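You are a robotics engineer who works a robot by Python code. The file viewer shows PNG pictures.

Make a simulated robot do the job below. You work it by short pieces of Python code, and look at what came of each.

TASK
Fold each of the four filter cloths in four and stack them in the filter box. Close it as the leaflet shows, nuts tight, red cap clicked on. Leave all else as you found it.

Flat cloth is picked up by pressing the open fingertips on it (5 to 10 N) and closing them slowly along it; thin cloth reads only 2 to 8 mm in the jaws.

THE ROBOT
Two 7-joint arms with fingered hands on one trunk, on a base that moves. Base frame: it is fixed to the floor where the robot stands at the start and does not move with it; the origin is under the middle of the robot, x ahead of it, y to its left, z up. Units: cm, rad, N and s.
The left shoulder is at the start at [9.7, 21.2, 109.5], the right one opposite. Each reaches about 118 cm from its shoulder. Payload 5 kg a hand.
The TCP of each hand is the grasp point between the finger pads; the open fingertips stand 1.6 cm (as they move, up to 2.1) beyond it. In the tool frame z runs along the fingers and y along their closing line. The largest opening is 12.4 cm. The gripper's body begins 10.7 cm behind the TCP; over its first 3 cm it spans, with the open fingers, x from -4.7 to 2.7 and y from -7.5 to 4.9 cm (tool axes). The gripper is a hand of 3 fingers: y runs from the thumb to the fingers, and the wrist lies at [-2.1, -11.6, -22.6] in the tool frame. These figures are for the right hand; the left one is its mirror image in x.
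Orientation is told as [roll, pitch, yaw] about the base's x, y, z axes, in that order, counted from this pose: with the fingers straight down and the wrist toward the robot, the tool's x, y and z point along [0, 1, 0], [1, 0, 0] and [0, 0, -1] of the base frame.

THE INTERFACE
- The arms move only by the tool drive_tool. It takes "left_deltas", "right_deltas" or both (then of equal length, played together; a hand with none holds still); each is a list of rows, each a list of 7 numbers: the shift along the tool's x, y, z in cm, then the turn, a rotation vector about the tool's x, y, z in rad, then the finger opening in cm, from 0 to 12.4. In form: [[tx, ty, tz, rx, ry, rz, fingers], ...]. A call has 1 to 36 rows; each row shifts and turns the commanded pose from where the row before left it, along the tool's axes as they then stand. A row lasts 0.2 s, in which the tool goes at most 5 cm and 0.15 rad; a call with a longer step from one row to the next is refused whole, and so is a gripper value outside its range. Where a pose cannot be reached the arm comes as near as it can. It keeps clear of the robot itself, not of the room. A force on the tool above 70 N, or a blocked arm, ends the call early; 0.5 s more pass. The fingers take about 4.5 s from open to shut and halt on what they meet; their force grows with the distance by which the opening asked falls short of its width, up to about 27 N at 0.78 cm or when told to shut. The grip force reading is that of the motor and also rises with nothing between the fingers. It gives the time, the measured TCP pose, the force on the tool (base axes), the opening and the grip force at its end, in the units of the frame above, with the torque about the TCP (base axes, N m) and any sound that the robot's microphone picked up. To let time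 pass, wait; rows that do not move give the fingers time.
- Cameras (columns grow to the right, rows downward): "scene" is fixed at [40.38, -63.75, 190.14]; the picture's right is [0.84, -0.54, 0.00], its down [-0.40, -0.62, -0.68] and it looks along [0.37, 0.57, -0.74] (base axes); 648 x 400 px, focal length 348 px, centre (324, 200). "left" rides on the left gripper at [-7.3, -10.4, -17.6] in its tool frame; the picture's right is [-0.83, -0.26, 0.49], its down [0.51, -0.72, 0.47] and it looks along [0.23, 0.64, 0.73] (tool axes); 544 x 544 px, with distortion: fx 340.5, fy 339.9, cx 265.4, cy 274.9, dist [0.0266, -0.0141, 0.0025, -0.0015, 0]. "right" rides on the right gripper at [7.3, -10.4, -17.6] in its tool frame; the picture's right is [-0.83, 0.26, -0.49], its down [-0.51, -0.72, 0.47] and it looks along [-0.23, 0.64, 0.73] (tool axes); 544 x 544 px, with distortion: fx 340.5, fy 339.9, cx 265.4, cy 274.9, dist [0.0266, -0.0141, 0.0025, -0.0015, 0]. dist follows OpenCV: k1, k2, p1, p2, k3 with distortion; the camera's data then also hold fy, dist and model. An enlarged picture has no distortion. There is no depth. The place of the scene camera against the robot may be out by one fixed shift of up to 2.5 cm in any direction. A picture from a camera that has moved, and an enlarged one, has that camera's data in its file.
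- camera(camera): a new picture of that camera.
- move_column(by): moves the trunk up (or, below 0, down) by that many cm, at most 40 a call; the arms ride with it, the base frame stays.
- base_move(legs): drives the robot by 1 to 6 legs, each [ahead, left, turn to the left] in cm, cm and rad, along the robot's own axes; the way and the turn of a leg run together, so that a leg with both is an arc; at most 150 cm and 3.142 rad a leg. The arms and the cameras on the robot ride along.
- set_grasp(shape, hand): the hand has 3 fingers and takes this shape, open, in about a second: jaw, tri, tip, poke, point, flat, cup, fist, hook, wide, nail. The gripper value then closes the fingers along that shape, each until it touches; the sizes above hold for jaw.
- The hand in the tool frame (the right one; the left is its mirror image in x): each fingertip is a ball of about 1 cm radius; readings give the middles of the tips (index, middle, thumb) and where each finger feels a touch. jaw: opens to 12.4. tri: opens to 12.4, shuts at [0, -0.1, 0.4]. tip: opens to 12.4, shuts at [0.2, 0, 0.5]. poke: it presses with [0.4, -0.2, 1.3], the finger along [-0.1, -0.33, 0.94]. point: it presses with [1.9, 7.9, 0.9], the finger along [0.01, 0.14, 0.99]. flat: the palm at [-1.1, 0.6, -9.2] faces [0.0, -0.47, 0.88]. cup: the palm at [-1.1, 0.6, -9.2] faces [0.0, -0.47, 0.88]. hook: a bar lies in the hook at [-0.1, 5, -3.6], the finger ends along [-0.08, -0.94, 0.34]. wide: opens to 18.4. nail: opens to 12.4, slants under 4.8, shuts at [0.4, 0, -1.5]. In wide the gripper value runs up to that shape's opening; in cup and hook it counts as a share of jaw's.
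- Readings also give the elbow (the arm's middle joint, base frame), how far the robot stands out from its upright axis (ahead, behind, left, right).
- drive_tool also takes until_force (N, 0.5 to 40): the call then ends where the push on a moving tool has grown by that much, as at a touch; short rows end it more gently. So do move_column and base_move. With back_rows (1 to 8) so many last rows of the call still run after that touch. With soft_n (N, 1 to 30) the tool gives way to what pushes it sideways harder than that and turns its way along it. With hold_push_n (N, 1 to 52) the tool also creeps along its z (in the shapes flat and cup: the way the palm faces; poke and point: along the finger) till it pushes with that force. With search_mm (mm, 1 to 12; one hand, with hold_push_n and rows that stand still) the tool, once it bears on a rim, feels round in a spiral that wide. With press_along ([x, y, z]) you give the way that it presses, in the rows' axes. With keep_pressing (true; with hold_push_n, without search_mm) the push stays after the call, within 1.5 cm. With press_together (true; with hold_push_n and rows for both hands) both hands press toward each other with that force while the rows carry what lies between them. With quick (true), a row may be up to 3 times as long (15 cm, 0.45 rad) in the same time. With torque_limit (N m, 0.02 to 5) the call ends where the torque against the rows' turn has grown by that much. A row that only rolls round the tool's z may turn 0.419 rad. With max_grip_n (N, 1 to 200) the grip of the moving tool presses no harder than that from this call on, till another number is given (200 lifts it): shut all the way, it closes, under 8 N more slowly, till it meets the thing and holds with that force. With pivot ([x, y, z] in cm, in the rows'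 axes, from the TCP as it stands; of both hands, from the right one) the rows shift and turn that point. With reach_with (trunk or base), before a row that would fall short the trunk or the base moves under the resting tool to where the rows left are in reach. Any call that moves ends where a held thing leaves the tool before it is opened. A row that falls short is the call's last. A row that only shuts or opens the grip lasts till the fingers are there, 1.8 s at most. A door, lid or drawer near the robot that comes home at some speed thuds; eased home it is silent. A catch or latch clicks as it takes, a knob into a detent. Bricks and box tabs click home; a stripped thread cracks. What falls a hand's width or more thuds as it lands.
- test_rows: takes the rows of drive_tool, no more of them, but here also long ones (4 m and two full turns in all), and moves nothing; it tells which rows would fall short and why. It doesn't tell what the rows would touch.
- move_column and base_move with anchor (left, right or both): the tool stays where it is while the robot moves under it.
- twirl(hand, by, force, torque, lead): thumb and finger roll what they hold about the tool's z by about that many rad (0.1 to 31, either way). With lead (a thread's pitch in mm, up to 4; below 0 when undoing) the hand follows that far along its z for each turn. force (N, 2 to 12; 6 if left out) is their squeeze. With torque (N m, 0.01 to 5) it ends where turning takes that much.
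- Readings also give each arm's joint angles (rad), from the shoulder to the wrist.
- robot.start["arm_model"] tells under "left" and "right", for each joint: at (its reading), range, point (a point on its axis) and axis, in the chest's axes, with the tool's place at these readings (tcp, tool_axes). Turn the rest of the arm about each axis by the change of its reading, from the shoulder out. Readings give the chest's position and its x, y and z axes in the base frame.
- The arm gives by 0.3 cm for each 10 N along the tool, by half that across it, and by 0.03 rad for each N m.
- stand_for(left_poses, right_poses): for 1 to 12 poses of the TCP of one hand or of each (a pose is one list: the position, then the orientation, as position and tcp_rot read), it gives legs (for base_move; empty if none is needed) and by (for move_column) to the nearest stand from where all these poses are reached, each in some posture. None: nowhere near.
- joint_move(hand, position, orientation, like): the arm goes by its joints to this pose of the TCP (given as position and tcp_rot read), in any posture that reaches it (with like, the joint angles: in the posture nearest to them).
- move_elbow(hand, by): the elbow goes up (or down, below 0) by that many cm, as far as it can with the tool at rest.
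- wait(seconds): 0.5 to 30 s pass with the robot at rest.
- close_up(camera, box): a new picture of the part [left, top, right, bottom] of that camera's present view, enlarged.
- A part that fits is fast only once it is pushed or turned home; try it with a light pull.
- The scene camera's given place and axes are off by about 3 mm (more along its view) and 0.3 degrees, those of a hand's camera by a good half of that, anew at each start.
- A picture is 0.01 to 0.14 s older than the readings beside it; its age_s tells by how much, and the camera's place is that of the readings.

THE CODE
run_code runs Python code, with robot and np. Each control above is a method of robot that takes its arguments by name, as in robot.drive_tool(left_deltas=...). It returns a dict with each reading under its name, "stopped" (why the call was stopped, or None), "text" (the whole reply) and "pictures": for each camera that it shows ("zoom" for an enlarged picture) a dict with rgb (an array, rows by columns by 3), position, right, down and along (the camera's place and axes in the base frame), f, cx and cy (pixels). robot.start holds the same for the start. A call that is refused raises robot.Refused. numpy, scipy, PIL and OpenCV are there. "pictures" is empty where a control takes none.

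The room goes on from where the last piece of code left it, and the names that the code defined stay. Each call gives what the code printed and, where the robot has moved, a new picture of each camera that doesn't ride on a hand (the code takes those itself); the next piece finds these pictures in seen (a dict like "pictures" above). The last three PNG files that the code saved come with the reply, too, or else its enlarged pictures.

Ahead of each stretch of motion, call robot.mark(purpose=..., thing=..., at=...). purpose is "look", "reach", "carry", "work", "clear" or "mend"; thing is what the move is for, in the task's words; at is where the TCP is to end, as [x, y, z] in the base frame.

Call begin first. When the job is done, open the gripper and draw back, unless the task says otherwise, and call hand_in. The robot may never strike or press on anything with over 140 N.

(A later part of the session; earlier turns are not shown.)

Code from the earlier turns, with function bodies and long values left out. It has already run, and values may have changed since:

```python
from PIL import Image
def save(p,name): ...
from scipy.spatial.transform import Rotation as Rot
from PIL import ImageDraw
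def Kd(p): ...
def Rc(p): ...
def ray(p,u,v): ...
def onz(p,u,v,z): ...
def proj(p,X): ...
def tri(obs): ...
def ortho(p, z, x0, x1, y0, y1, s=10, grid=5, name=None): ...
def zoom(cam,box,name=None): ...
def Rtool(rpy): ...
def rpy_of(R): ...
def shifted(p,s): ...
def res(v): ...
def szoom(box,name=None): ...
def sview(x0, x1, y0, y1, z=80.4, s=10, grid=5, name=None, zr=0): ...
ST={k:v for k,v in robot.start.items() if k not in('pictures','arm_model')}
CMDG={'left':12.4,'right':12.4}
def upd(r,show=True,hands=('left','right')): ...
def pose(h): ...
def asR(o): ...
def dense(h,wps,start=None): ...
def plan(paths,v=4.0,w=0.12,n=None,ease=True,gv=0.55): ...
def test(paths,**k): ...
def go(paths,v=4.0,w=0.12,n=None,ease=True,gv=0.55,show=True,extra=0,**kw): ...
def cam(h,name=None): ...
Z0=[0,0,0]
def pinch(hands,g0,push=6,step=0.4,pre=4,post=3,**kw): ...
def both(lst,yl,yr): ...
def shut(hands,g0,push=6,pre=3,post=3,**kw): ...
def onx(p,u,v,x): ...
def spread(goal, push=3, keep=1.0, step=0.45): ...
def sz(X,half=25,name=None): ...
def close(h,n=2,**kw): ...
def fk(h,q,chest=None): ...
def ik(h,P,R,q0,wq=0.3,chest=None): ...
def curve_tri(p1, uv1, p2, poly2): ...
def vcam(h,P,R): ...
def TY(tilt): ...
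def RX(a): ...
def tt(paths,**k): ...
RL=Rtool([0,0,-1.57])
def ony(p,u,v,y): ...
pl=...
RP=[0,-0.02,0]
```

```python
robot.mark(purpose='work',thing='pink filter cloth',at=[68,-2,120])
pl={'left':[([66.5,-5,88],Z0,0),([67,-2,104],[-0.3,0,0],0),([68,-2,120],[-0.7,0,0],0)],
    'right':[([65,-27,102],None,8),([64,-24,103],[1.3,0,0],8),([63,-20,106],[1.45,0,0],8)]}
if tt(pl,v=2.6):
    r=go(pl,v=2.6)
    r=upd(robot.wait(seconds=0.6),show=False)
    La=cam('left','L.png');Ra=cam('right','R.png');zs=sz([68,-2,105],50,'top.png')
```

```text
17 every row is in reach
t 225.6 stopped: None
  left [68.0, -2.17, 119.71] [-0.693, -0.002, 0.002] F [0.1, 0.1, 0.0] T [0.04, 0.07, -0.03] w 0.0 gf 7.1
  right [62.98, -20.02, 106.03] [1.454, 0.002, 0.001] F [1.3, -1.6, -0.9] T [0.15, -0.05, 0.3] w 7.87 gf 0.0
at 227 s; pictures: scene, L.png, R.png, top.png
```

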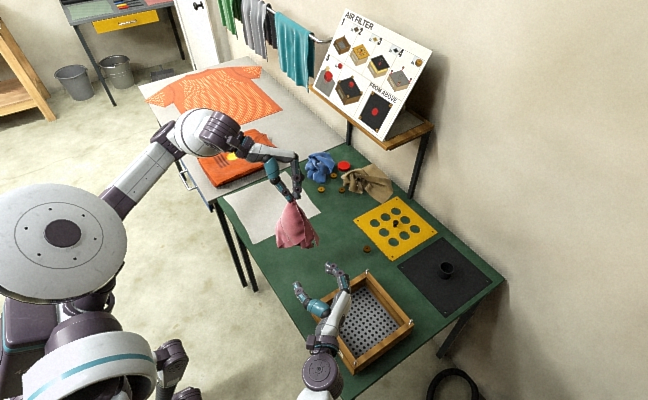

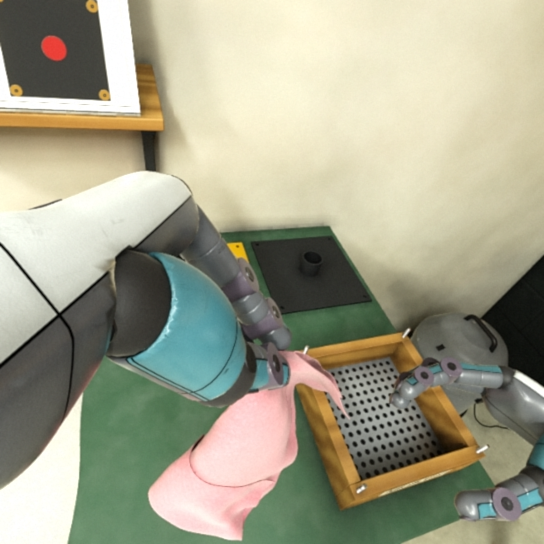

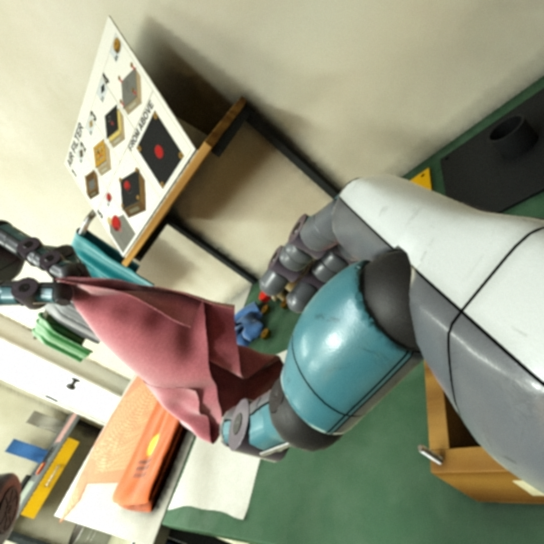

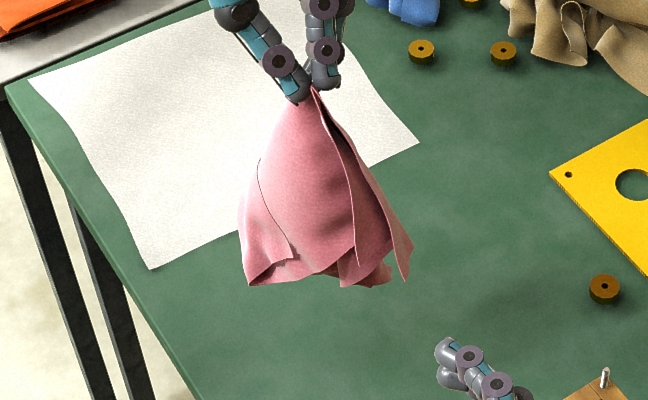

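```python
za=zoom('right',[50,240,300,490],'R.png');zl=zoom('left',[140,320,364,544],'L.png');zs=sz([68,-2,110],28,'top.png')
```

```text
at 230 s; pictures: R.png, L.png, top.png
```

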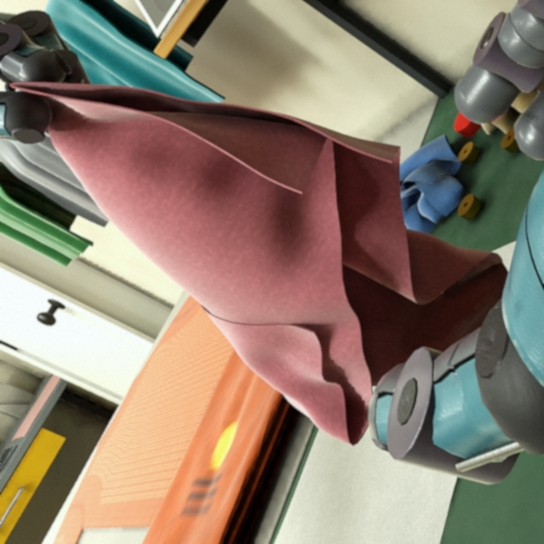

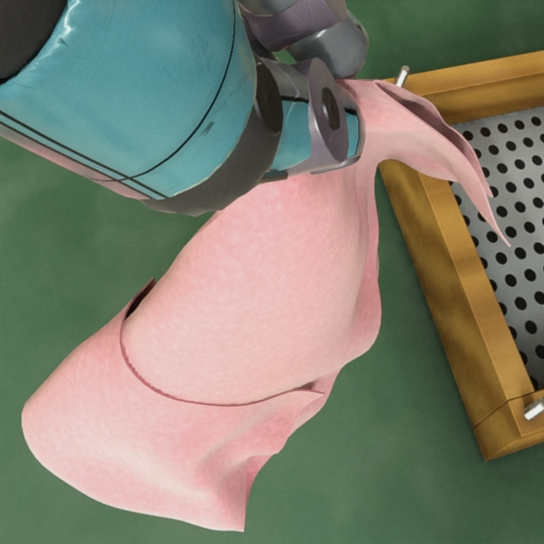

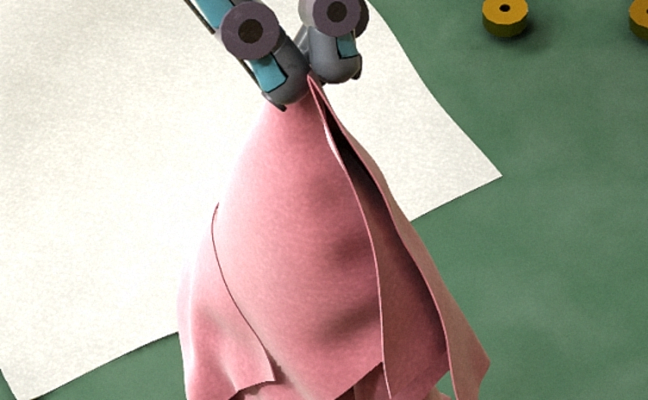

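```python
zs=sz([68,-5,106],22,'top.png')
def epi(p1,uv,p2,name=None,ts=np.arange(10,60,1.0),I=None,col=(0,255,255)):
    o,d=ray(p1,*uv);X=o+ts[:,None]*d;q=proj(p2,X)
    I=I or Image.fromarray(p2['rgb']);D=ImageDraw.Draw(I)
    for t_,(u,v) in zip(ts,q):
        D.ellipse([u-1,v-1,u+1,v+1],fill=col)
        if int(t_)%2==0:D.text((u+3,v-10),'%d'%t_,fill=col)
    if name:I.save(name)
    return I
I=epi(za,(301,192),zs);I=epi(za,(330,138),zs,I=I,col=(255,255,0));I=epi(za,(400,147),zs,I=I,col=(0,0,255));I=epi(za,(392,161),zs,I=I,col=(255,0,0),name='top.png')
I=epi(za,(301,192),zl);I=epi(za,(330,138),zl,I=I,col=(255,255,0));I=epi(za,(400,147),zl,I=I,col=(0,0,255));I=epi(za,(392,161),zl,I=I,col=(255,0,0),name='L.png')
```

```text
at 232 s; pictures: top.png, L.png
```

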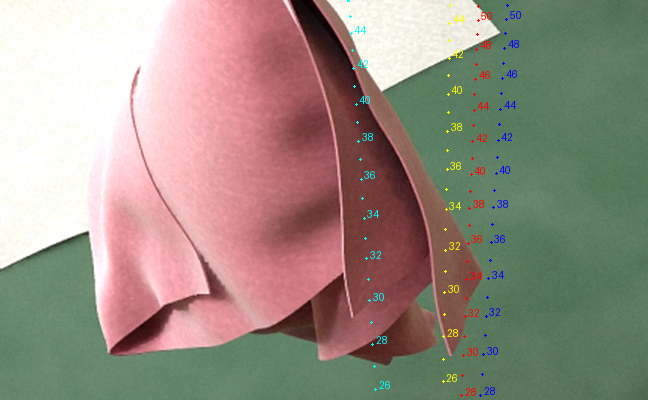

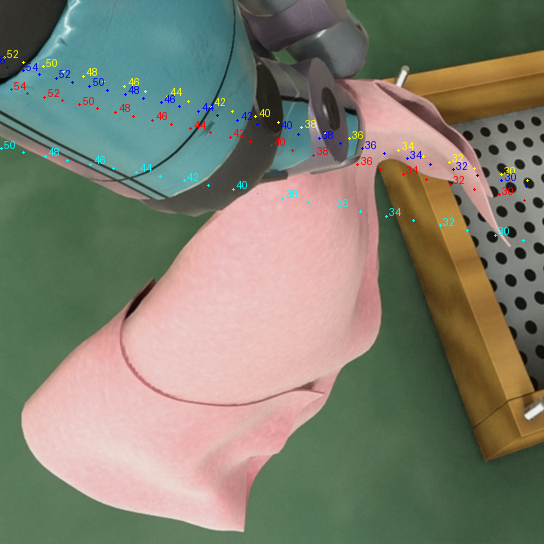

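```python
C={'near':[(za,301,192),(zl,511,247),(zs,352,318)],'far':[(za,392,161),(zl,493,197),(zs,451,355)],
'near_low':[(za,330,138),(zl,450,180)],'far_low':[(za,400,147),(zs,483,272)]}
for k,o in C.items(): X,e=tri(o);print(k,X.round(1),e)
e1=[(293,5),(320,70),(338,150),(343,230),(352,318)]
e2=[(350,60),(380,120),(420,200),(436,280),(451,355)]
for uv in [(260,170),(220,143),(180,124)]:print('near edge',curve_tri(za,uv,zs,e1))
for uv in [(355,148),(320,130),(280,115)]:print('far edge',curve_tri(za,uv,zs,e2))
```

```text
near [ 65.7 -11.1 108.9] [0.3, 0.04, 0.29]
far [ 68.3 -12.5 106.4] [0.18, 0.06, 0.23]
near_low [ 69.  -10.2 108.4] [0.32, 0.32]
far_low [ 71.2  -9.6 105.3] [0.1, 0.1]
near edge (array([ 65.2, -11.9, 110.8]), 0.25, array([350., 303.]))
near edge (array([ 64.4, -13.6, 112.7]), 0.28, array([352., 318.]))
near edge (array([ 63.8, -14.5, 114.2]), 0.21, array([352., 318.]))
far edge (array([ 67.5, -13.5, 108.4]), 0.0, array([450., 352.]))
far edge (array([ 67.3, -13.5, 109.9]), 0.0, array([445., 327.]))
far edge (array([ 67.6, -12.3, 111.2]), 0.0, array([434., 270.]))
at 232 s; pictures: none, as the robot has not moved
```

```python
robot.mark(purpose='work',thing='pink filter cloth',at=[68,0,121])
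def shake(h,moves,g=0):
    P,R=pose(h)
    rows=[[*map(float,R.T@np.array(m,float)),0,0,0,g] for m in moves]
    return upd(robot.drive_tool(**{h+'_deltas':rows},quick=True),hands=(h,))
r=go({'left':[([68,1,121],[-0.6,0,0.5],0)]},show=False)
r=shake('left',[[0,0,9],[0,0,-13],[0,0,13],[0,0,-13],[0,0,10],[0,0,-6],[0,0,0]])
r=upd(robot.wait(seconds=0.8),show=False)
za=zoom('right',[20,220,320,520],'R.png');zl=cam('left','L.png');zs=sz([68,0,106],42,'top.png')
```

```text
t 236.7 stopped: None
  left [68.06, 1.02, 120.94] [-0.6, 0.0, 0.499] F [0.2, 0.1, 0.0] T [0.01, 0.09, -0.04] w 0.0 gf 7.2
at 238 s; pictures: scene, R.png, L.png, top.png
```

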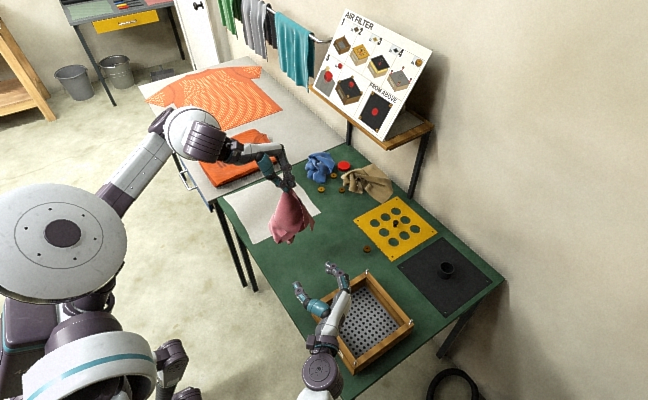

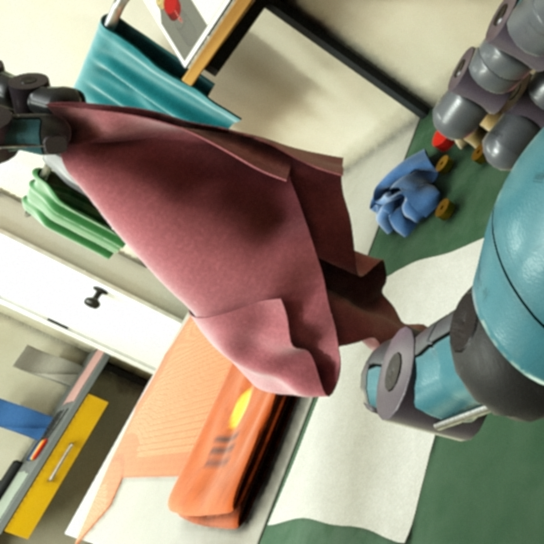

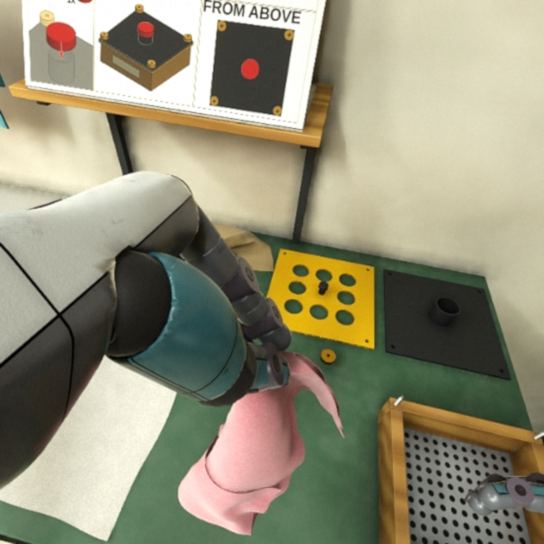

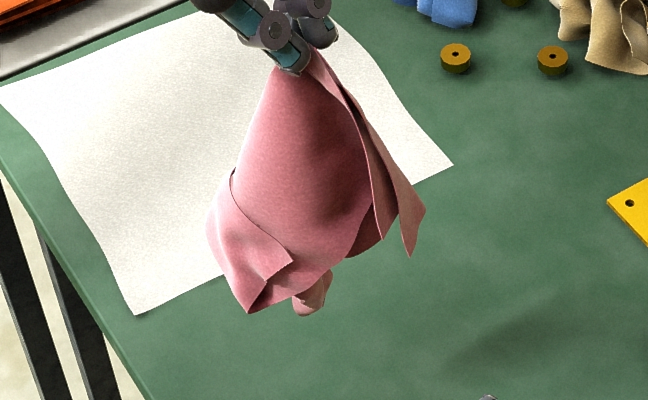

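```python
zl=zoom('left',[260,330,380,450],'L.png');za=zoom('right',[100,240,260,400],'R.png');zs=sz([71,-6,110],20,'top.png')
```

```text
at 241 s; pictures: L.png, R.png, top.png
```

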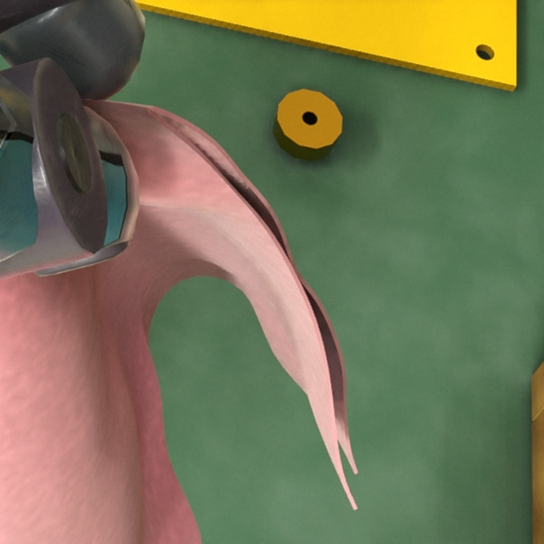

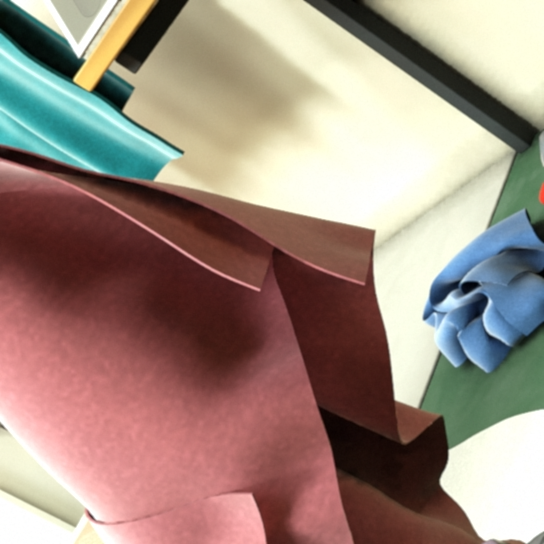

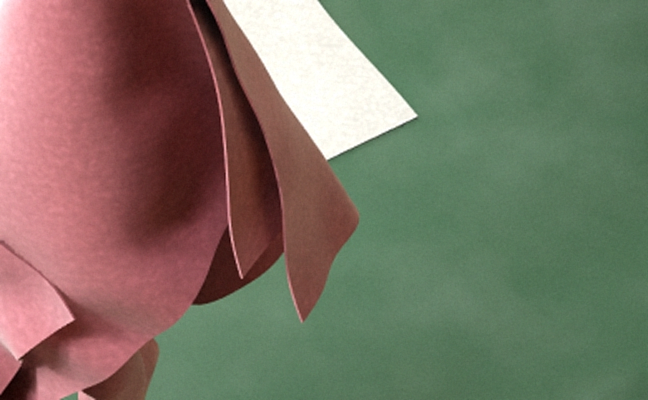

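```python
C={'near':[(za,260,290),(zl,355,509),(zs,241,278)],'far':[(za,365,283),(zl,356,473),(zs,302,322)],
'near_low':[(za,275,247),(zl,307,390)],'far_low':[(za,375,231),(zs,360,220)]}
XX={}
for k,o in C.items(): X,e=tri(o);XX[k]=X;print(k,X.round(1),e)
le=[(355,509),(330,420),(315,330),(280,250),(230,180),(170,125)]
for uv in [(200,262),(150,230),(100,200)]:print('near edge',curve_tri(za,uv,zl,le))
le=[(356,473),(343,410),(335,340),(290,255),(240,170),(170,115)]
for uv in [(300,258),(250,230),(200,200)]:print('far edge',curve_tri(za,uv,zl,le))
```

```text
near [ 68.   -6.2 108.8] [0.15, 0.02, 0.16]
far [ 69.6  -6.7 106.2] [0.18, 0.06, 0.17]
near_low [ 70.1  -5.1 108.8] [0.08, 0.08]
far_low [ 73.1  -4.1 105.8] [0.04, 0.04]
near edge (array([ 68.3,  -5.5, 110.6]), 0.01, array([339., 453.]))
near edge (array([ 68.7,  -4.8, 112.2]), 0.0, array([325., 390.]))
near edge (array([ 68.9,  -4.3, 113.8]), 0.01, array([316., 334.]))
far edge (array([ 69.8,  -6. , 108.1]), 0.0, array([346., 423.]))
far edge (array([ 70. ,  -5.5, 109.8]), 0.01, array([339., 378.]))
far edge (array([ 70.4,  -4.8, 111.4]), 0.0, array([322., 315.]))
at 241 s; pictures: none, as the robot has not moved
```

```python
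for uv in [(200,277),(150,320),(160,400),(180,480),(240,290),(275,350)]:
    print(uv,[onz(zl,*uv,z).round(1)[:2].tolist() for z in (110,108,106)])
low=[(275,247),(300,340),(325,420),(352,540)]
for uv in [(275,350),(240,290),(200,277),(150,320),(160,400),(180,480)]: print(uv,curve_tri(zl,uv,za,low))
```

```text
(200, 277) [[71.2, -2.5], [72.1, -2.7], [73.1, -2.8]]
(150, 320) [[70.0, -1.7], [70.9, -1.8], [71.8, -1.9]]
(160, 400) [[68.6, -2.2], [69.4, -2.3], [70.1, -2.4]]
(180, 480) [[67.3, -2.8], [68.0, -2.9], [68.6, -3.1]]
(240, 290) [[71.1, -3.3], [72.1, -3.5], [73.0, -3.7]]
(275, 350) [[70.1, -4.2], [71.0, -4.4], [71.8, -4.7]]
(275, 350) (array([ 70.6,  -4.3, 108.6]), 0.05, array([275., 247.]))
(240, 290) (array([ 71.5,  -3.4, 108.5]), 0.33, array([275., 247.]))
(200, 277) (array([ 71.8,  -2.6, 108.3]), 0.19, array([275., 247.]))
(150, 320) (array([ 71.2,  -1.8, 107.4]), 0.02, array([283., 278.]))
(160, 400) (array([ 69.9,  -2.4, 106.6]), 0.01, array([294., 317.]))
(180, 480) (array([ 68.6,  -3.1, 106. ]), 0.02, array([304., 353.]))
at 241 s; pictures: none, as the robot has not moved
```

```python
Og=[1.25,0,-0.58];Rg=Rtool(Og)
Pg=np.array([70.6,-4.4,110.1])-Rg@[-0.3,0,0.45];print(Pg)
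robot.mark(purpose='reach',thing='pink filter cloth corners',at=[float(x) for x in Pg])
pl={'right':[(Pg-Rg@[0,0.3,6],Og,4.2),(Pg,Og,3.6)]}
if tt(pl,v=2.2):
    r=go(pl,v=2.2)
    zl=zoom('left',[230,310,420,500],'L.png');za=zoom('right',[160,260,340,440],'R.png');zs=sz([70,-5,110],24,'top.png')
```

```text
[ 70.41781143  -4.67807897 110.52659045]
12 every row is in reach
t 246.1 stopped: None
  right [70.48, -4.63, 110.52] [1.257, 0.0, -0.58] F [0.9, -1.1, -0.7] T [0.13, -0.07, 0.22] w 3.69 gf 0.1
at 247 s; pictures: scene, L.png, R.png, top.png
```

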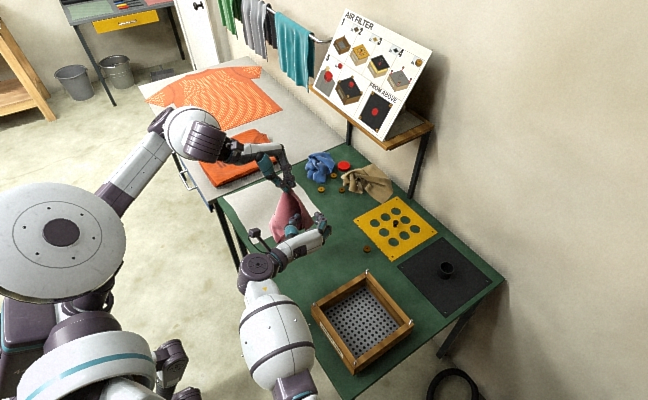

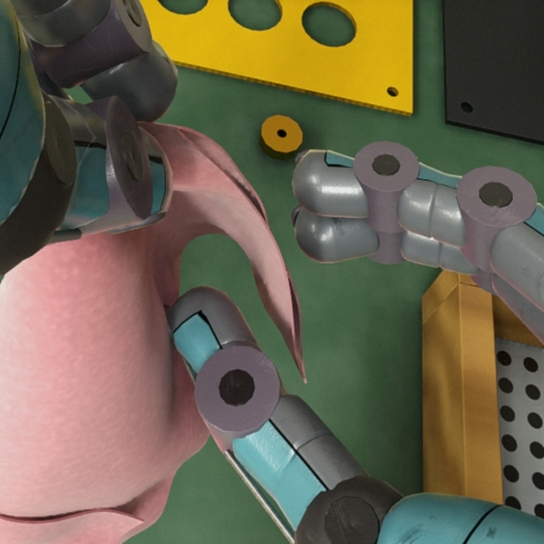

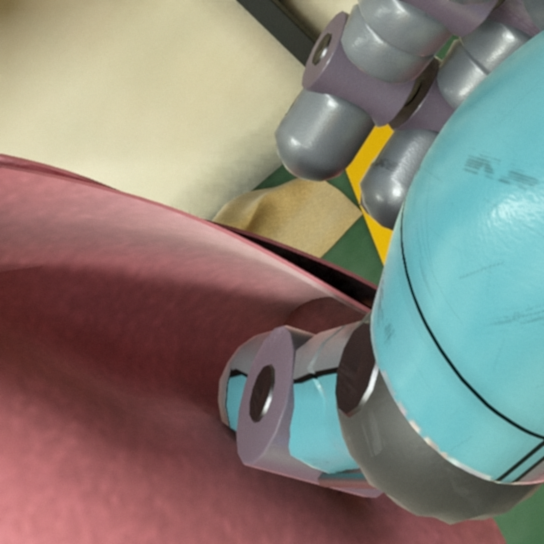

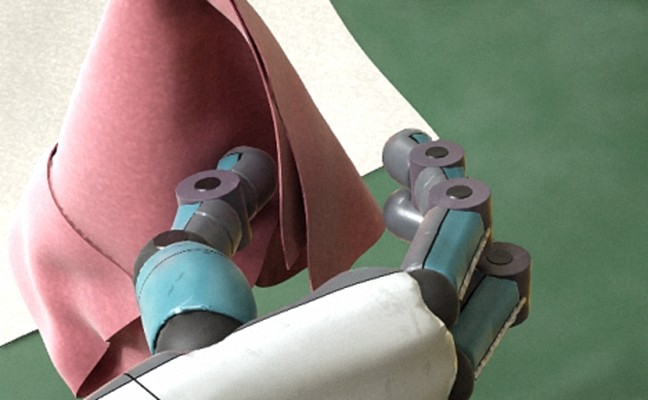

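```python
r=close('right')
robot.mark(purpose='work',thing='pink filter cloth',at=[70,-14,120])
OL=[-0.3,0,-0.2];OR=[0.2,0,0.3]
pl={'left':[([68.5,0,121],[-0.5,0,0.1],0),([70,-2,120],OL,0)],'right':[([70.5,-9.5,114.5],[0.8,0,-0.2],0),([70,-14,120],OR,0)]}
if tt(pl,v=2.2,w=0.1):
    print(np.linalg.norm(plan.trace['left'][0]-plan.trace['right'][0],axis=1).round(1))
    r=go(pl,v=2.2,w=0.1)
    r=upd(robot.wait(seconds=0.8))
    La=cam('left','L.png');Ra=cam('right','R.png');zs=sz([70,-8,105],45,'top.png')
```

```text
t 251.9 stopped: None
  right [70.46, -4.64, 110.53] [1.257, 0.0, -0.58] F [0.7, -1.0, -0.4] T [0.13, -0.07, 0.23] w 0.0 gf 7.2
   | left_mean force: [0.09, 0.02, -0.34]
   | right_mean force: [0.78, -1.04, -0.65]
   tips [[0.95, 0.83, 0.58], [-1.65, 0.27, 0.52], [0.03, -0.97, 0.46]]
16 every row is in reach
[12.  11.9 11.8 11.8 11.7 11.7 11.7 11.7 11.7 11.7 11.7 11.7 11.8 11.9
 11.9 12. ]
t 255.9 stopped: None
  left [69.98, -2.12, 120.04] [-0.302, -0.001, -0.192] F [0.2, -5.6, 0.7] T [-0.08, 0.05, 0.02] w 0.0 gf 7.1
  right [70.0, -13.96, 120.04] [0.197, 0.0, 0.305] F [0.1, 5.7, -1.0] T [0.08, 0.03, 0.0] w 0.0 gf 7.3
t 256.8 stopped: None
  left [69.99, -2.1, 120.04] [-0.302, -0.001, -0.192] F [0.4, -5.6, 0.8] T [-0.06, 0.07, 0.02] w 0.0 gf 7.5
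  right [70.01, -13.94, 120.04] [0.197, 0.0, 0.305] F [0.1, 5.7, -1.0] T [0.07, 0.03, 0.0] w 0.0 gf 7.3
   | left_mean force: [0.41, -5.44, 0.69]
   | right_mean force: [0.07, 5.63, -1.09]
at 257 s; pictures: scene, L.png, R.png, top.png
```

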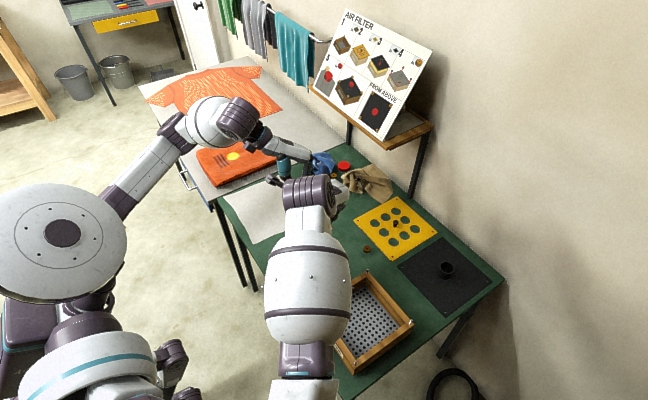

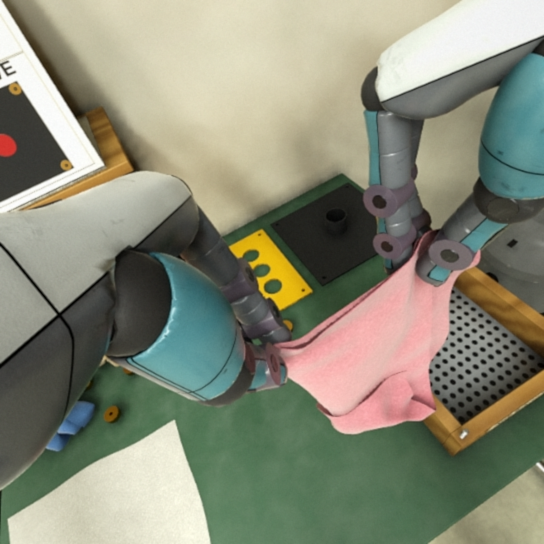

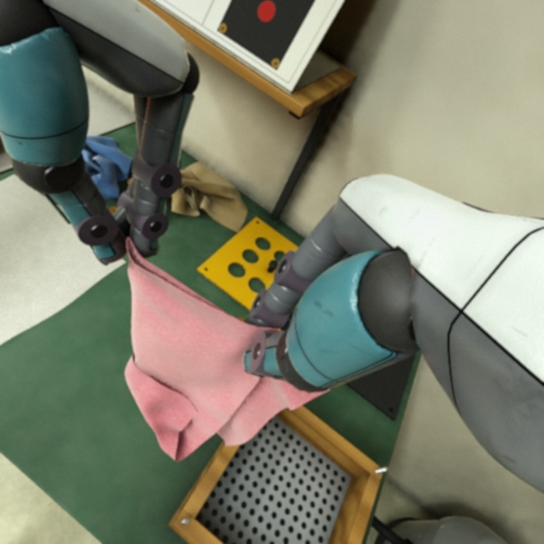

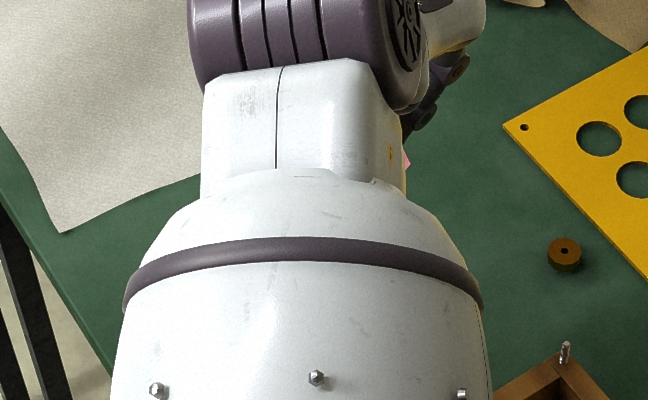

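```python
r=go({'left':[([70,-2.5,120],OL,0)],'right':[([70,-13.7,120],OR,0)]},v=0.4,ease=False,extra=2)
zl=zoom('left',[270,220,510,460],'L.png');za=zoom('right',[100,240,340,480],'R.png')
```

```text
t 258.6 stopped: None
  left [69.89, -2.4, 120.08] [-0.297, 0.0, -0.206] F [-0.2, -0.3, 0.4] T [-0.01, 0.02, 0.0] w 0.0 gf 7.5
  right [70.05, -13.78, 120.05] [0.203, 0.007, 0.295] F [0.2, 0.2, -0.6] T [0.07, 0.01, 0.02] w 0.0 gf 7.3
   | left_mean force: [0.05, -0.91, 0.19]
   | right_mean force: [0.33, 0.73, -0.63]
at 259 s; pictures: scene, L.png, R.png
```

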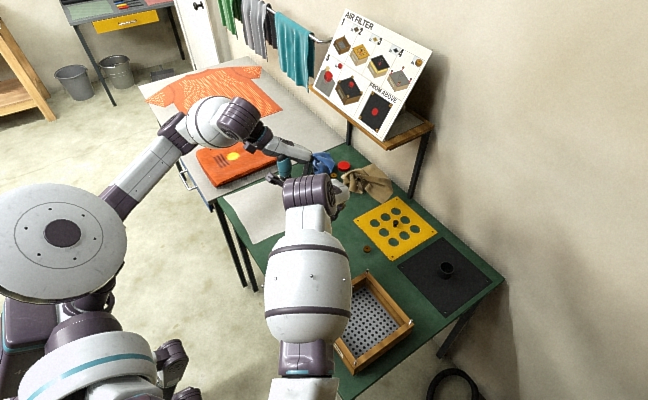

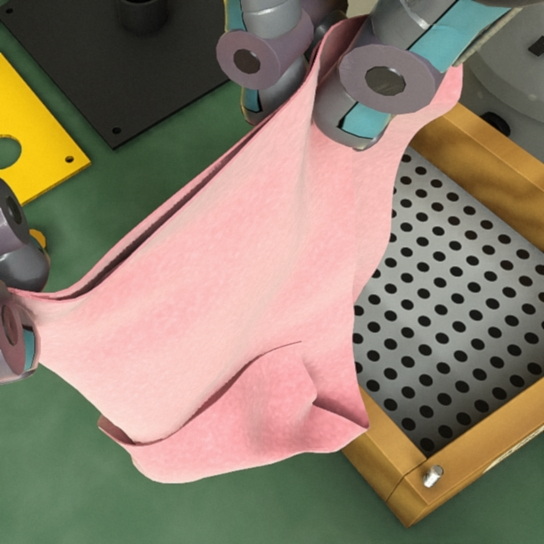

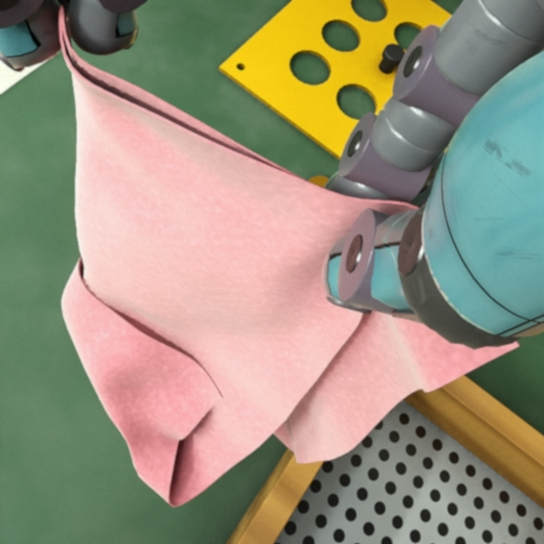

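```python
robot.mark(purpose='mend',thing='pink filter cloth',at=[70,-13.7,120])
def shake2(moves,hands=('left','right')):
    out={}
    for h in hands:
        P,R=pose(h);out[h+'_deltas']=[[*map(float,R.T@np.array(m,float)),0,0,0,0] for m in moves]
    return upd(robot.drive_tool(**out,quick=True),hands=hands)
mv=[[4,0,0],[5,0,0],[-8,0,0],[-8,0,0],[8,0,0],[8,0,0],[-8,0,0],[-8,0,0],[4,0,0],[3,0,0],[0,0,0]]
r=shake2(mv)
La=cam('left','L.png')
r=upd(robot.wait(seconds=1.0),show=False)
zl=zoom('left',[270,220,510,460],'top.png');za=zoom('right',[100,240,340,480],'R.png')
```

```text
t 261.9 stopped: None
  left [69.82, -2.39, 119.98] [-0.297, 0.0, -0.206] F [-0.2, -0.9, 0.3] T [0.03, 0.0, 0.03] w 0.0 gf 7.2
  right [70.02, -13.78, 120.06] [0.199, 0.005, 0.297] F [0.0, 0.6, -0.5] T [0.04, -0.01, 0.0] w 0.0 gf 6.8
at 264 s; pictures: scene, L.png, top.png, R.png
```

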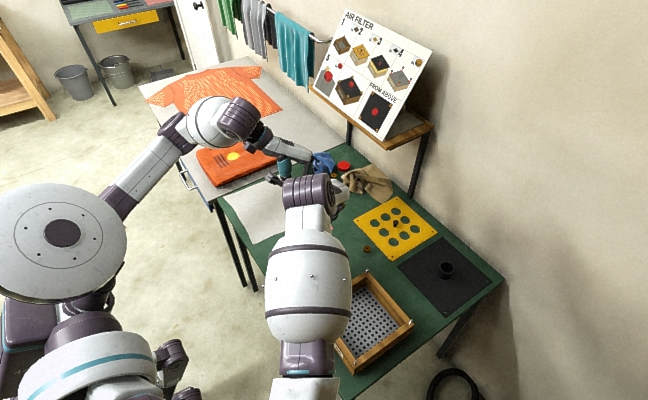

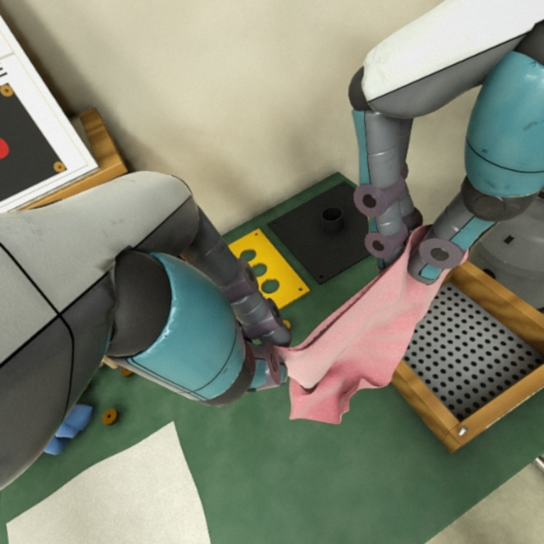

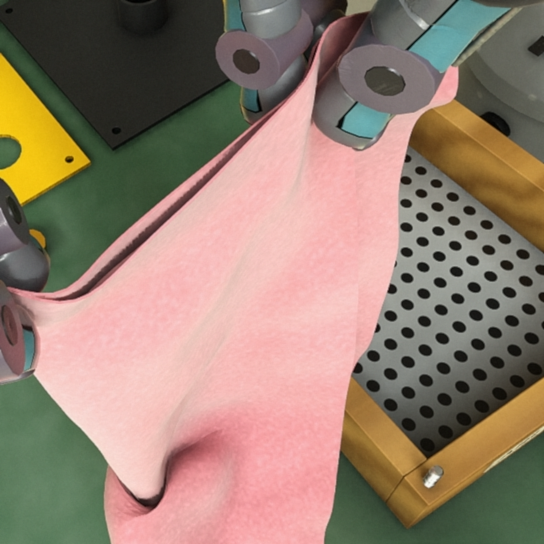

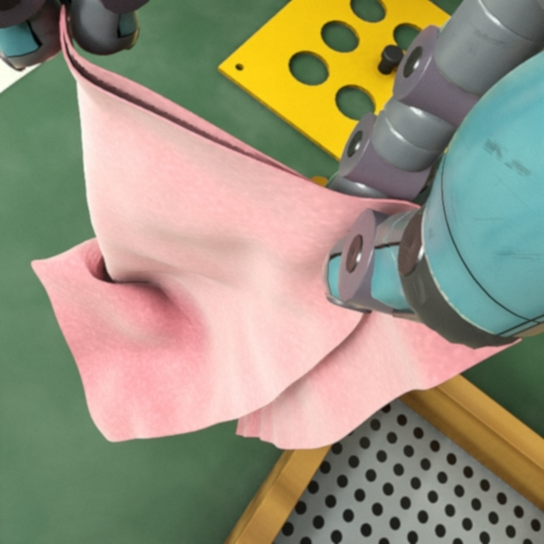

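```python
mv=[[4,0,0],[6,0,0],[-9.5,0,0],[-9.5,0,0],[9.5,0,0],[9.5,0,0],[-9.5,0,0],[-9.5,0,0],[5,0,0],[4,0,0],[0,0,0]]
r=shake2(mv)
r=upd(robot.wait(seconds=2.0),show=False)
zl=cam('left','L.png');za=zoom('right',[100,240,340,480],'R.png')
```

```text
t 269.5 stopped: None
  left [69.75, -2.5, 120.21] [-0.297, 0.0, -0.206] F [0.6, 0.0, 0.1] T [-0.01, 0.12, -0.07] w 0.0 gf 7.1
  right [69.81, -13.78, 120.21] [0.199, 0.004, 0.297] F [0.1, 0.1, -0.4] T [0.01, 0.01, 0.0] w 0.0 gf 6.9
at 272 s; pictures: scene, L.png, R.png
```

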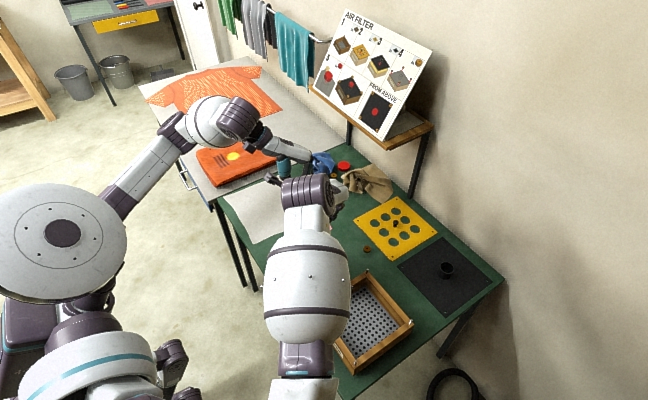

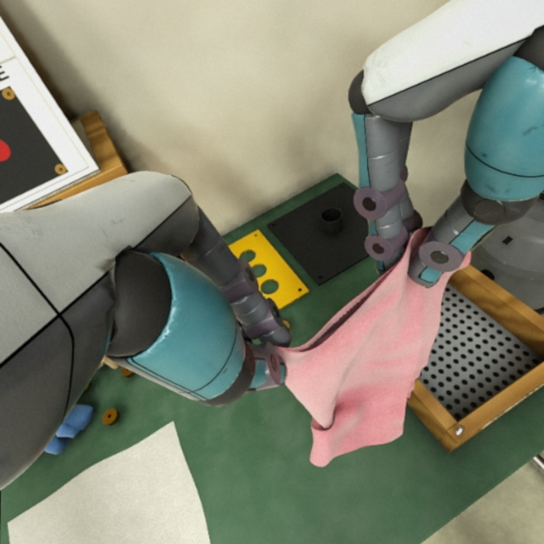

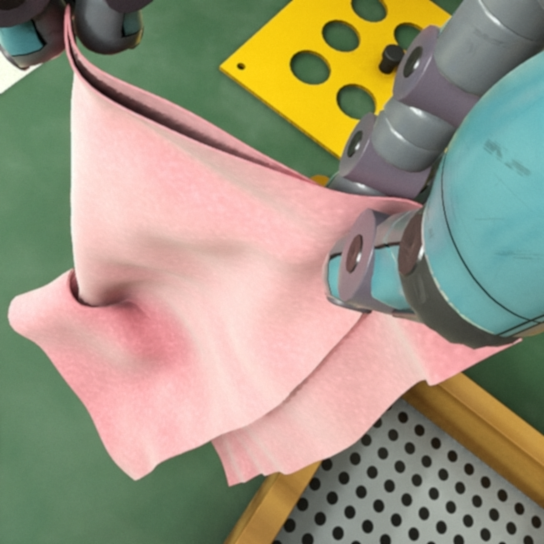

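```python
zl=zoom('left',[280,330,440,490],'L.png')
za2=zoom('right',[90,340,270,520],'R.png')
I=epi(za,(138,480),zl,ts=np.arange(30,60,1.0));I=epi(za,(230,486),zl,I=I,col=(255,255,0),ts=np.arange(30,60,1.0));I=epi(za,(12,325),zl,I=I,col=(0,0,255),name='L.png',ts=np.arange(30,60,1.0))
```

```text
at 273 s; pictures: R.png, L.png
```

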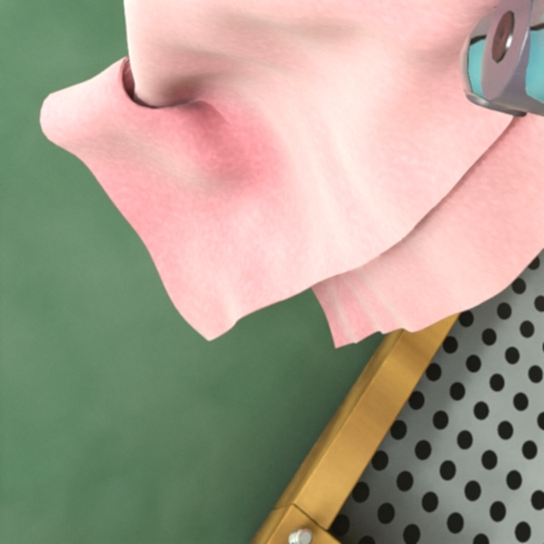

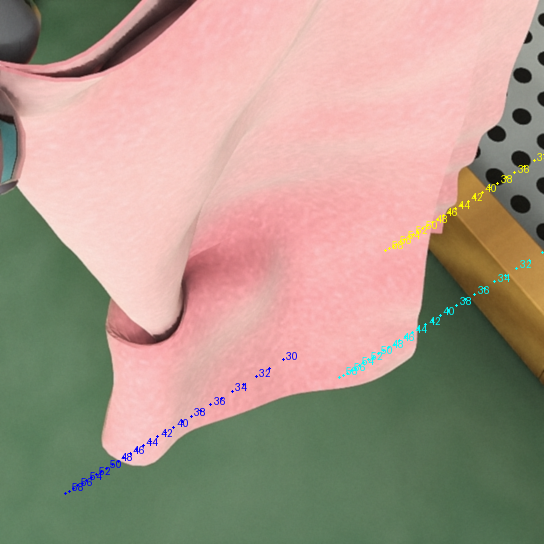

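```python
for k,o in {'near':[(za,138,480),(zl,416,350)],'far':[(za,230,486),(zl,442,233)],'crease':[(za,12,325),(zl,120,460)],'dent':[(za,95,305),(zl,150,340)]}.items(): X,e=tri(o);print(k,X.round(1),e)
def pair(W,yc,sep=11.3,oL=None,oR=None):
    L=[];R_=[]
    for x,z,p in W:
        Rp=Rot.from_rotvec([0,p,0]).as_matrix()
        L.append(([x,yc+sep/2,z],Rp@Rtool(oL or OL),0));R_.append(([x,yc-sep/2,z],Rp@Rtool(oR or OR),0))
    return {'left':L,'right':R_}
W=[(62,116,0),(66,110,0),(73,104,0),(81,95,0),(75,92.5,-0.1),(68.5,88,-0.2)]
tt(pair(W,-29.5),v=3)
```

```text
near [ 65.6 -11.6  94.8] [0.24, 0.24]
far [ 68.5 -15.6  92.5] [0.23, 0.23]
crease [67.6 -1.2 93.8] [0.0, 0.0]
dent [70.1 -4.1 96.1] [0.34, 0.34]
24 every row is in reach
at 273 s; pictures: scene
```

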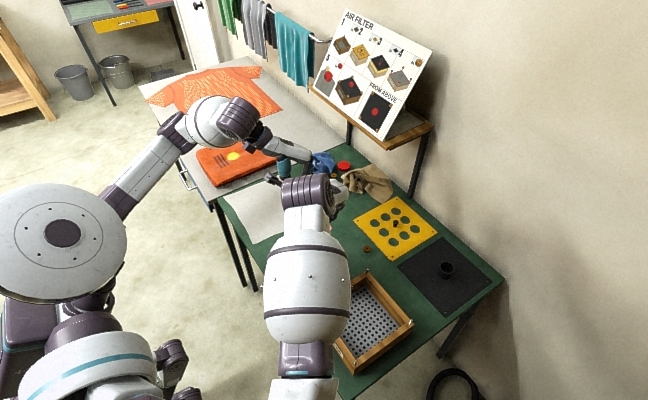

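```python
robot.mark(purpose='carry',thing='pink filter cloth into the filter box',at=[81.3,-34.8,94.5])
pl=pair([(70,120,0),(70,113,0),(71.5,109,0),(75.5,104,0),(80,97.5,0),(81.3,94.6,0)],-29.2)
pl['left'][0]=([70,-21.5,119.5],*pl['left'][0][1:]);pl['right'][0]=([70,-32.8,119.5],*pl['right'][0][1:])
a={h:pl[h][:2] for h in pl};b={h:pl[h][2:] for h in pl}
if tt(pl,v=2):
    r=go(a,v=2.2,show=False,extra=2)
    La=cam('left','top.png')
    r=go(b,v=1.5)
    La=cam('left','L.png');Ra=cam('right','R.png')
```

```text
26 every row is in reach
t 281.1 stopped: None
  left [81.28, -23.46, 94.58] [-0.299, 0.002, -0.195] F [0.4, -0.1, 0.2] T [-0.02, 0.11, -0.05] w 0.0 gf 6.7
  right [81.34, -34.74, 94.66] [0.199, -0.004, 0.3] F [0.1, 0.3, -0.5] T [0.02, 0.0, 0.01] w 0.0 gf 7.2
at 282 s; pictures: scene, top.png, L.png, R.png
```

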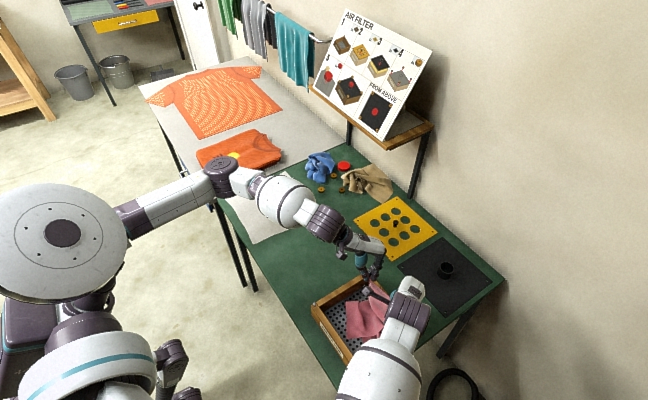

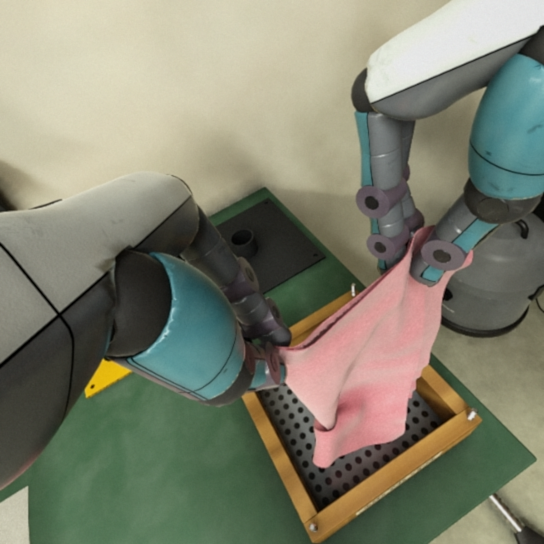

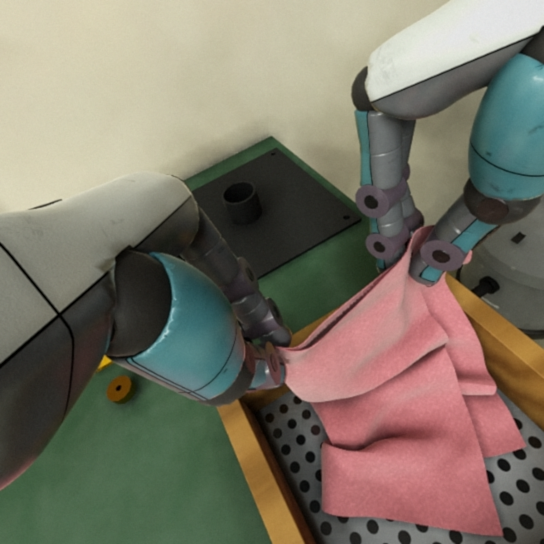

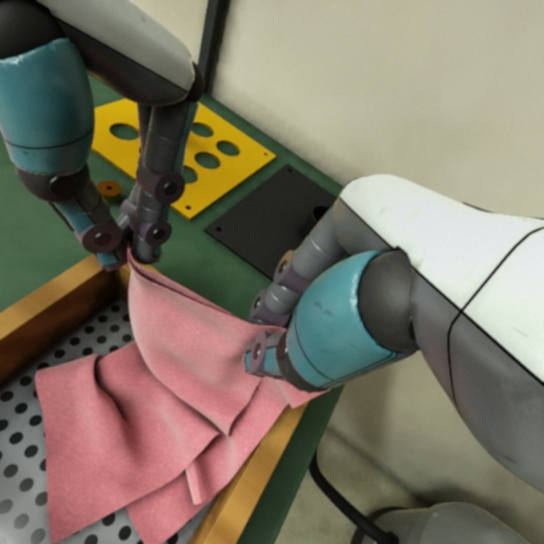

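```python
a=np.array(ortho(La,81.8,60,88,-44,-16,s=18));b=np.array(ortho(Ra,81.8,60,88,-44,-16,s=18));c=np.array(sview(60,88,-44,-16,z=81.8,s=18));Image.fromarray(np.hstack([a,b,c])).save('top.png')
```

```text
at 284 s; pictures: top.png
```

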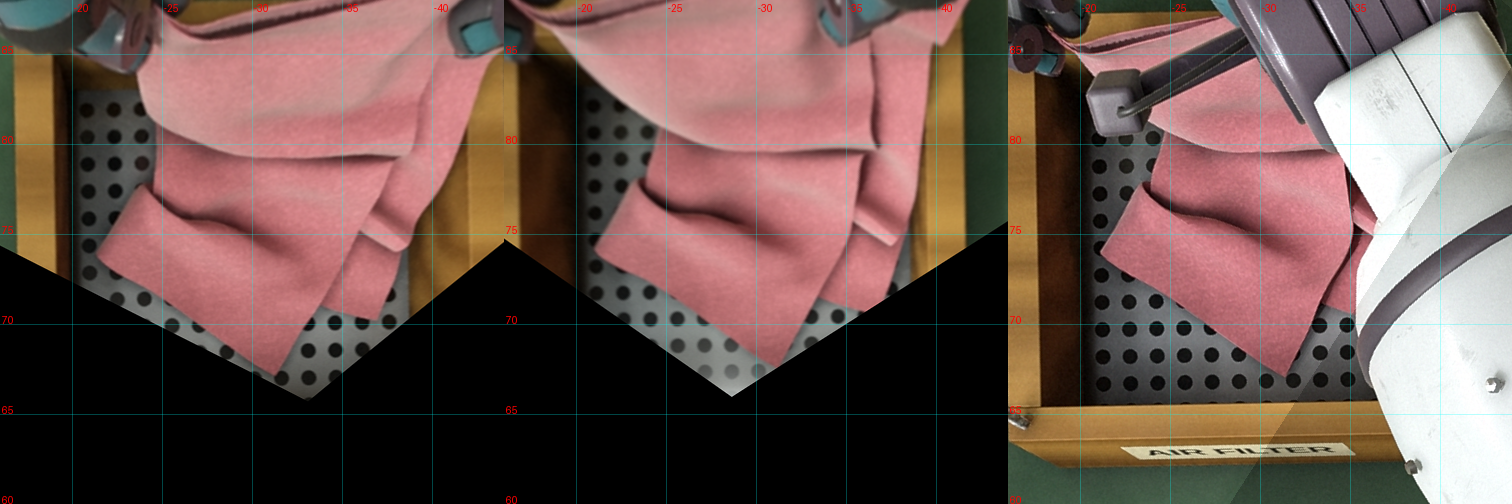

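```python
robot.mark(purpose='mend',thing='pink filter cloth',at=[68,2,124])
pl={'left':[([77,-23.5,106],OL,0),([72,-18,119],OL,0),([68,2,124],[-0.5,0,0],0)],
    'right':[([77,-34.8,106],OR,0),([72,-29,118],[0.35,0,0.2],0),([68,-6.5,117.5],[0.9,0,0],0)]}
if tt(pl,v=3.5):
    print(np.linalg.norm(plan.trace['left'][0]-plan.trace['right'][0],axis=1).round(1))
    r=go(pl,v=3.5)
    r=upd(robot.drive_tool(right_deltas=[[0,0,0,0,0,0,3]]),show=False);CMDG['right']=3
    pl={'right':[([67,-13,116],[1.1,0,0],4.5),([62,-19,98],[1.45,0,0],5.5)]}
    if tt(pl,v=3):
        r=go(pl,v=3)
        r=upd(robot.wait(seconds=0.6),show=False)
        zl=cam('left','L.png');za=cam('right','R.png');zs=sz([68,2,106],48,'top.png')
```

```text
16 every row is in reach
[11.3 11.3 11.3 11.3 11.3 11.2 11.2 11.1 11.  11.1 11.1 11.1 11.1 11.
 10.8 10.7]
t 288.0 stopped: None
  left [67.93, 2.06, 123.94] [-0.506, -0.002, 0.0] F [0.4, 0.1, 0.4] T [0.03, 0.14, -0.06] w 0.0 gf 6.9
  right [67.96, -6.61, 117.53] [0.902, 0.002, 0.003] F [0.9, -1.1, -0.5] T [0.17, 0.05, 0.19] w 0.0 gf 7.3
11 right hand would fall short: row 10, 11 (row 10: joint 1, 5 at its end (1 is at the shoulder); short by 1.2 cm and 0.035 rad; another posture of the arm reaches the last pose; with reach_with the robot looks for a place from which the rows are in reach)
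at 289 s; pictures: scene
```

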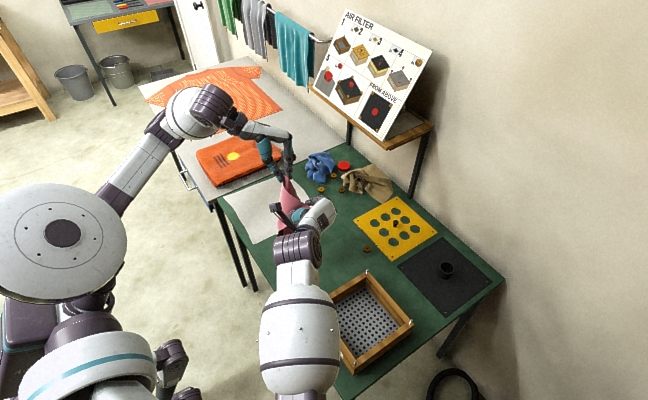

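```python
robot.mark(purpose='reach',thing='pink filter cloth corner',at=[65,-14,99])
r=go({'right':[([66.5,-16,114],[1.1,0,0],5.5)]},v=3)
Pg=np.array([65,-14,99.]);Og=[1.35,0,0]
q,e=ik('right',Pg,Rtool(Og),np.array([1.6,1.2,-1.16,2.25,1.0,-0.3,1.7]));print(q.round(2),e,ST['right_joint angles'])
q0=np.array(ST['right_joint angles'])
for s in np.linspace(0,1,7):
    P,R,pp=fk('right',q0+(q-q0)*s);print(P.round(1),rpy_of(R).round(2),pp[3].round(0),pp[5].round(0))
zs=sz([68,2,106],48,'top.png')
```

```text
t 291.4 stopped: None
  right [66.51, -15.97, 114.01] [1.093, -0.002, -0.007] F [1.0, -1.2, -0.9] T [0.2, 0.01, 0.24] w 5.24 gf 0.1
[ 1.44  1.34 -0.92  2.23  1.72 -0.21  1.09] 0.030907861413019037 [-0.583, 1.799, 1.478, 2.169, 1.817, -0.545, 1.236]
[ 66.5 -16.1 114. ] [ 1.09 -0.   -0.01] [ 23. -67. 114.] [ 55. -37. 122.]
[ 66.9 -21.2 111.6] [ 1.08 -0.01 -0.1 ] [ 19. -68. 115.] [ 53. -41. 120.]
[ 66.8 -25.3 109. ] [ 1.11 -0.01 -0.17] [ 15. -69. 113.] [ 52. -44. 117.]
[ 66.5 -26.9 106.1] [ 1.18 -0.   -0.2 ] [ 13. -69. 110.] [ 51. -46. 113.]
[ 66.3 -25.2 103.3] [ 1.26  0.01 -0.17] [ 14. -69. 106.] [ 51. -45. 108.]
[ 66.  -20.5 100.9] [ 1.32  0.01 -0.11] [ 17. -68. 103.] [ 52. -42. 104.]
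[ 65. -14.  99.] [ 1.35  0.   -0.  ] [ 21. -67. 101.] [ 53. -36. 102.]
at 292 s; pictures: scene, top.png
```

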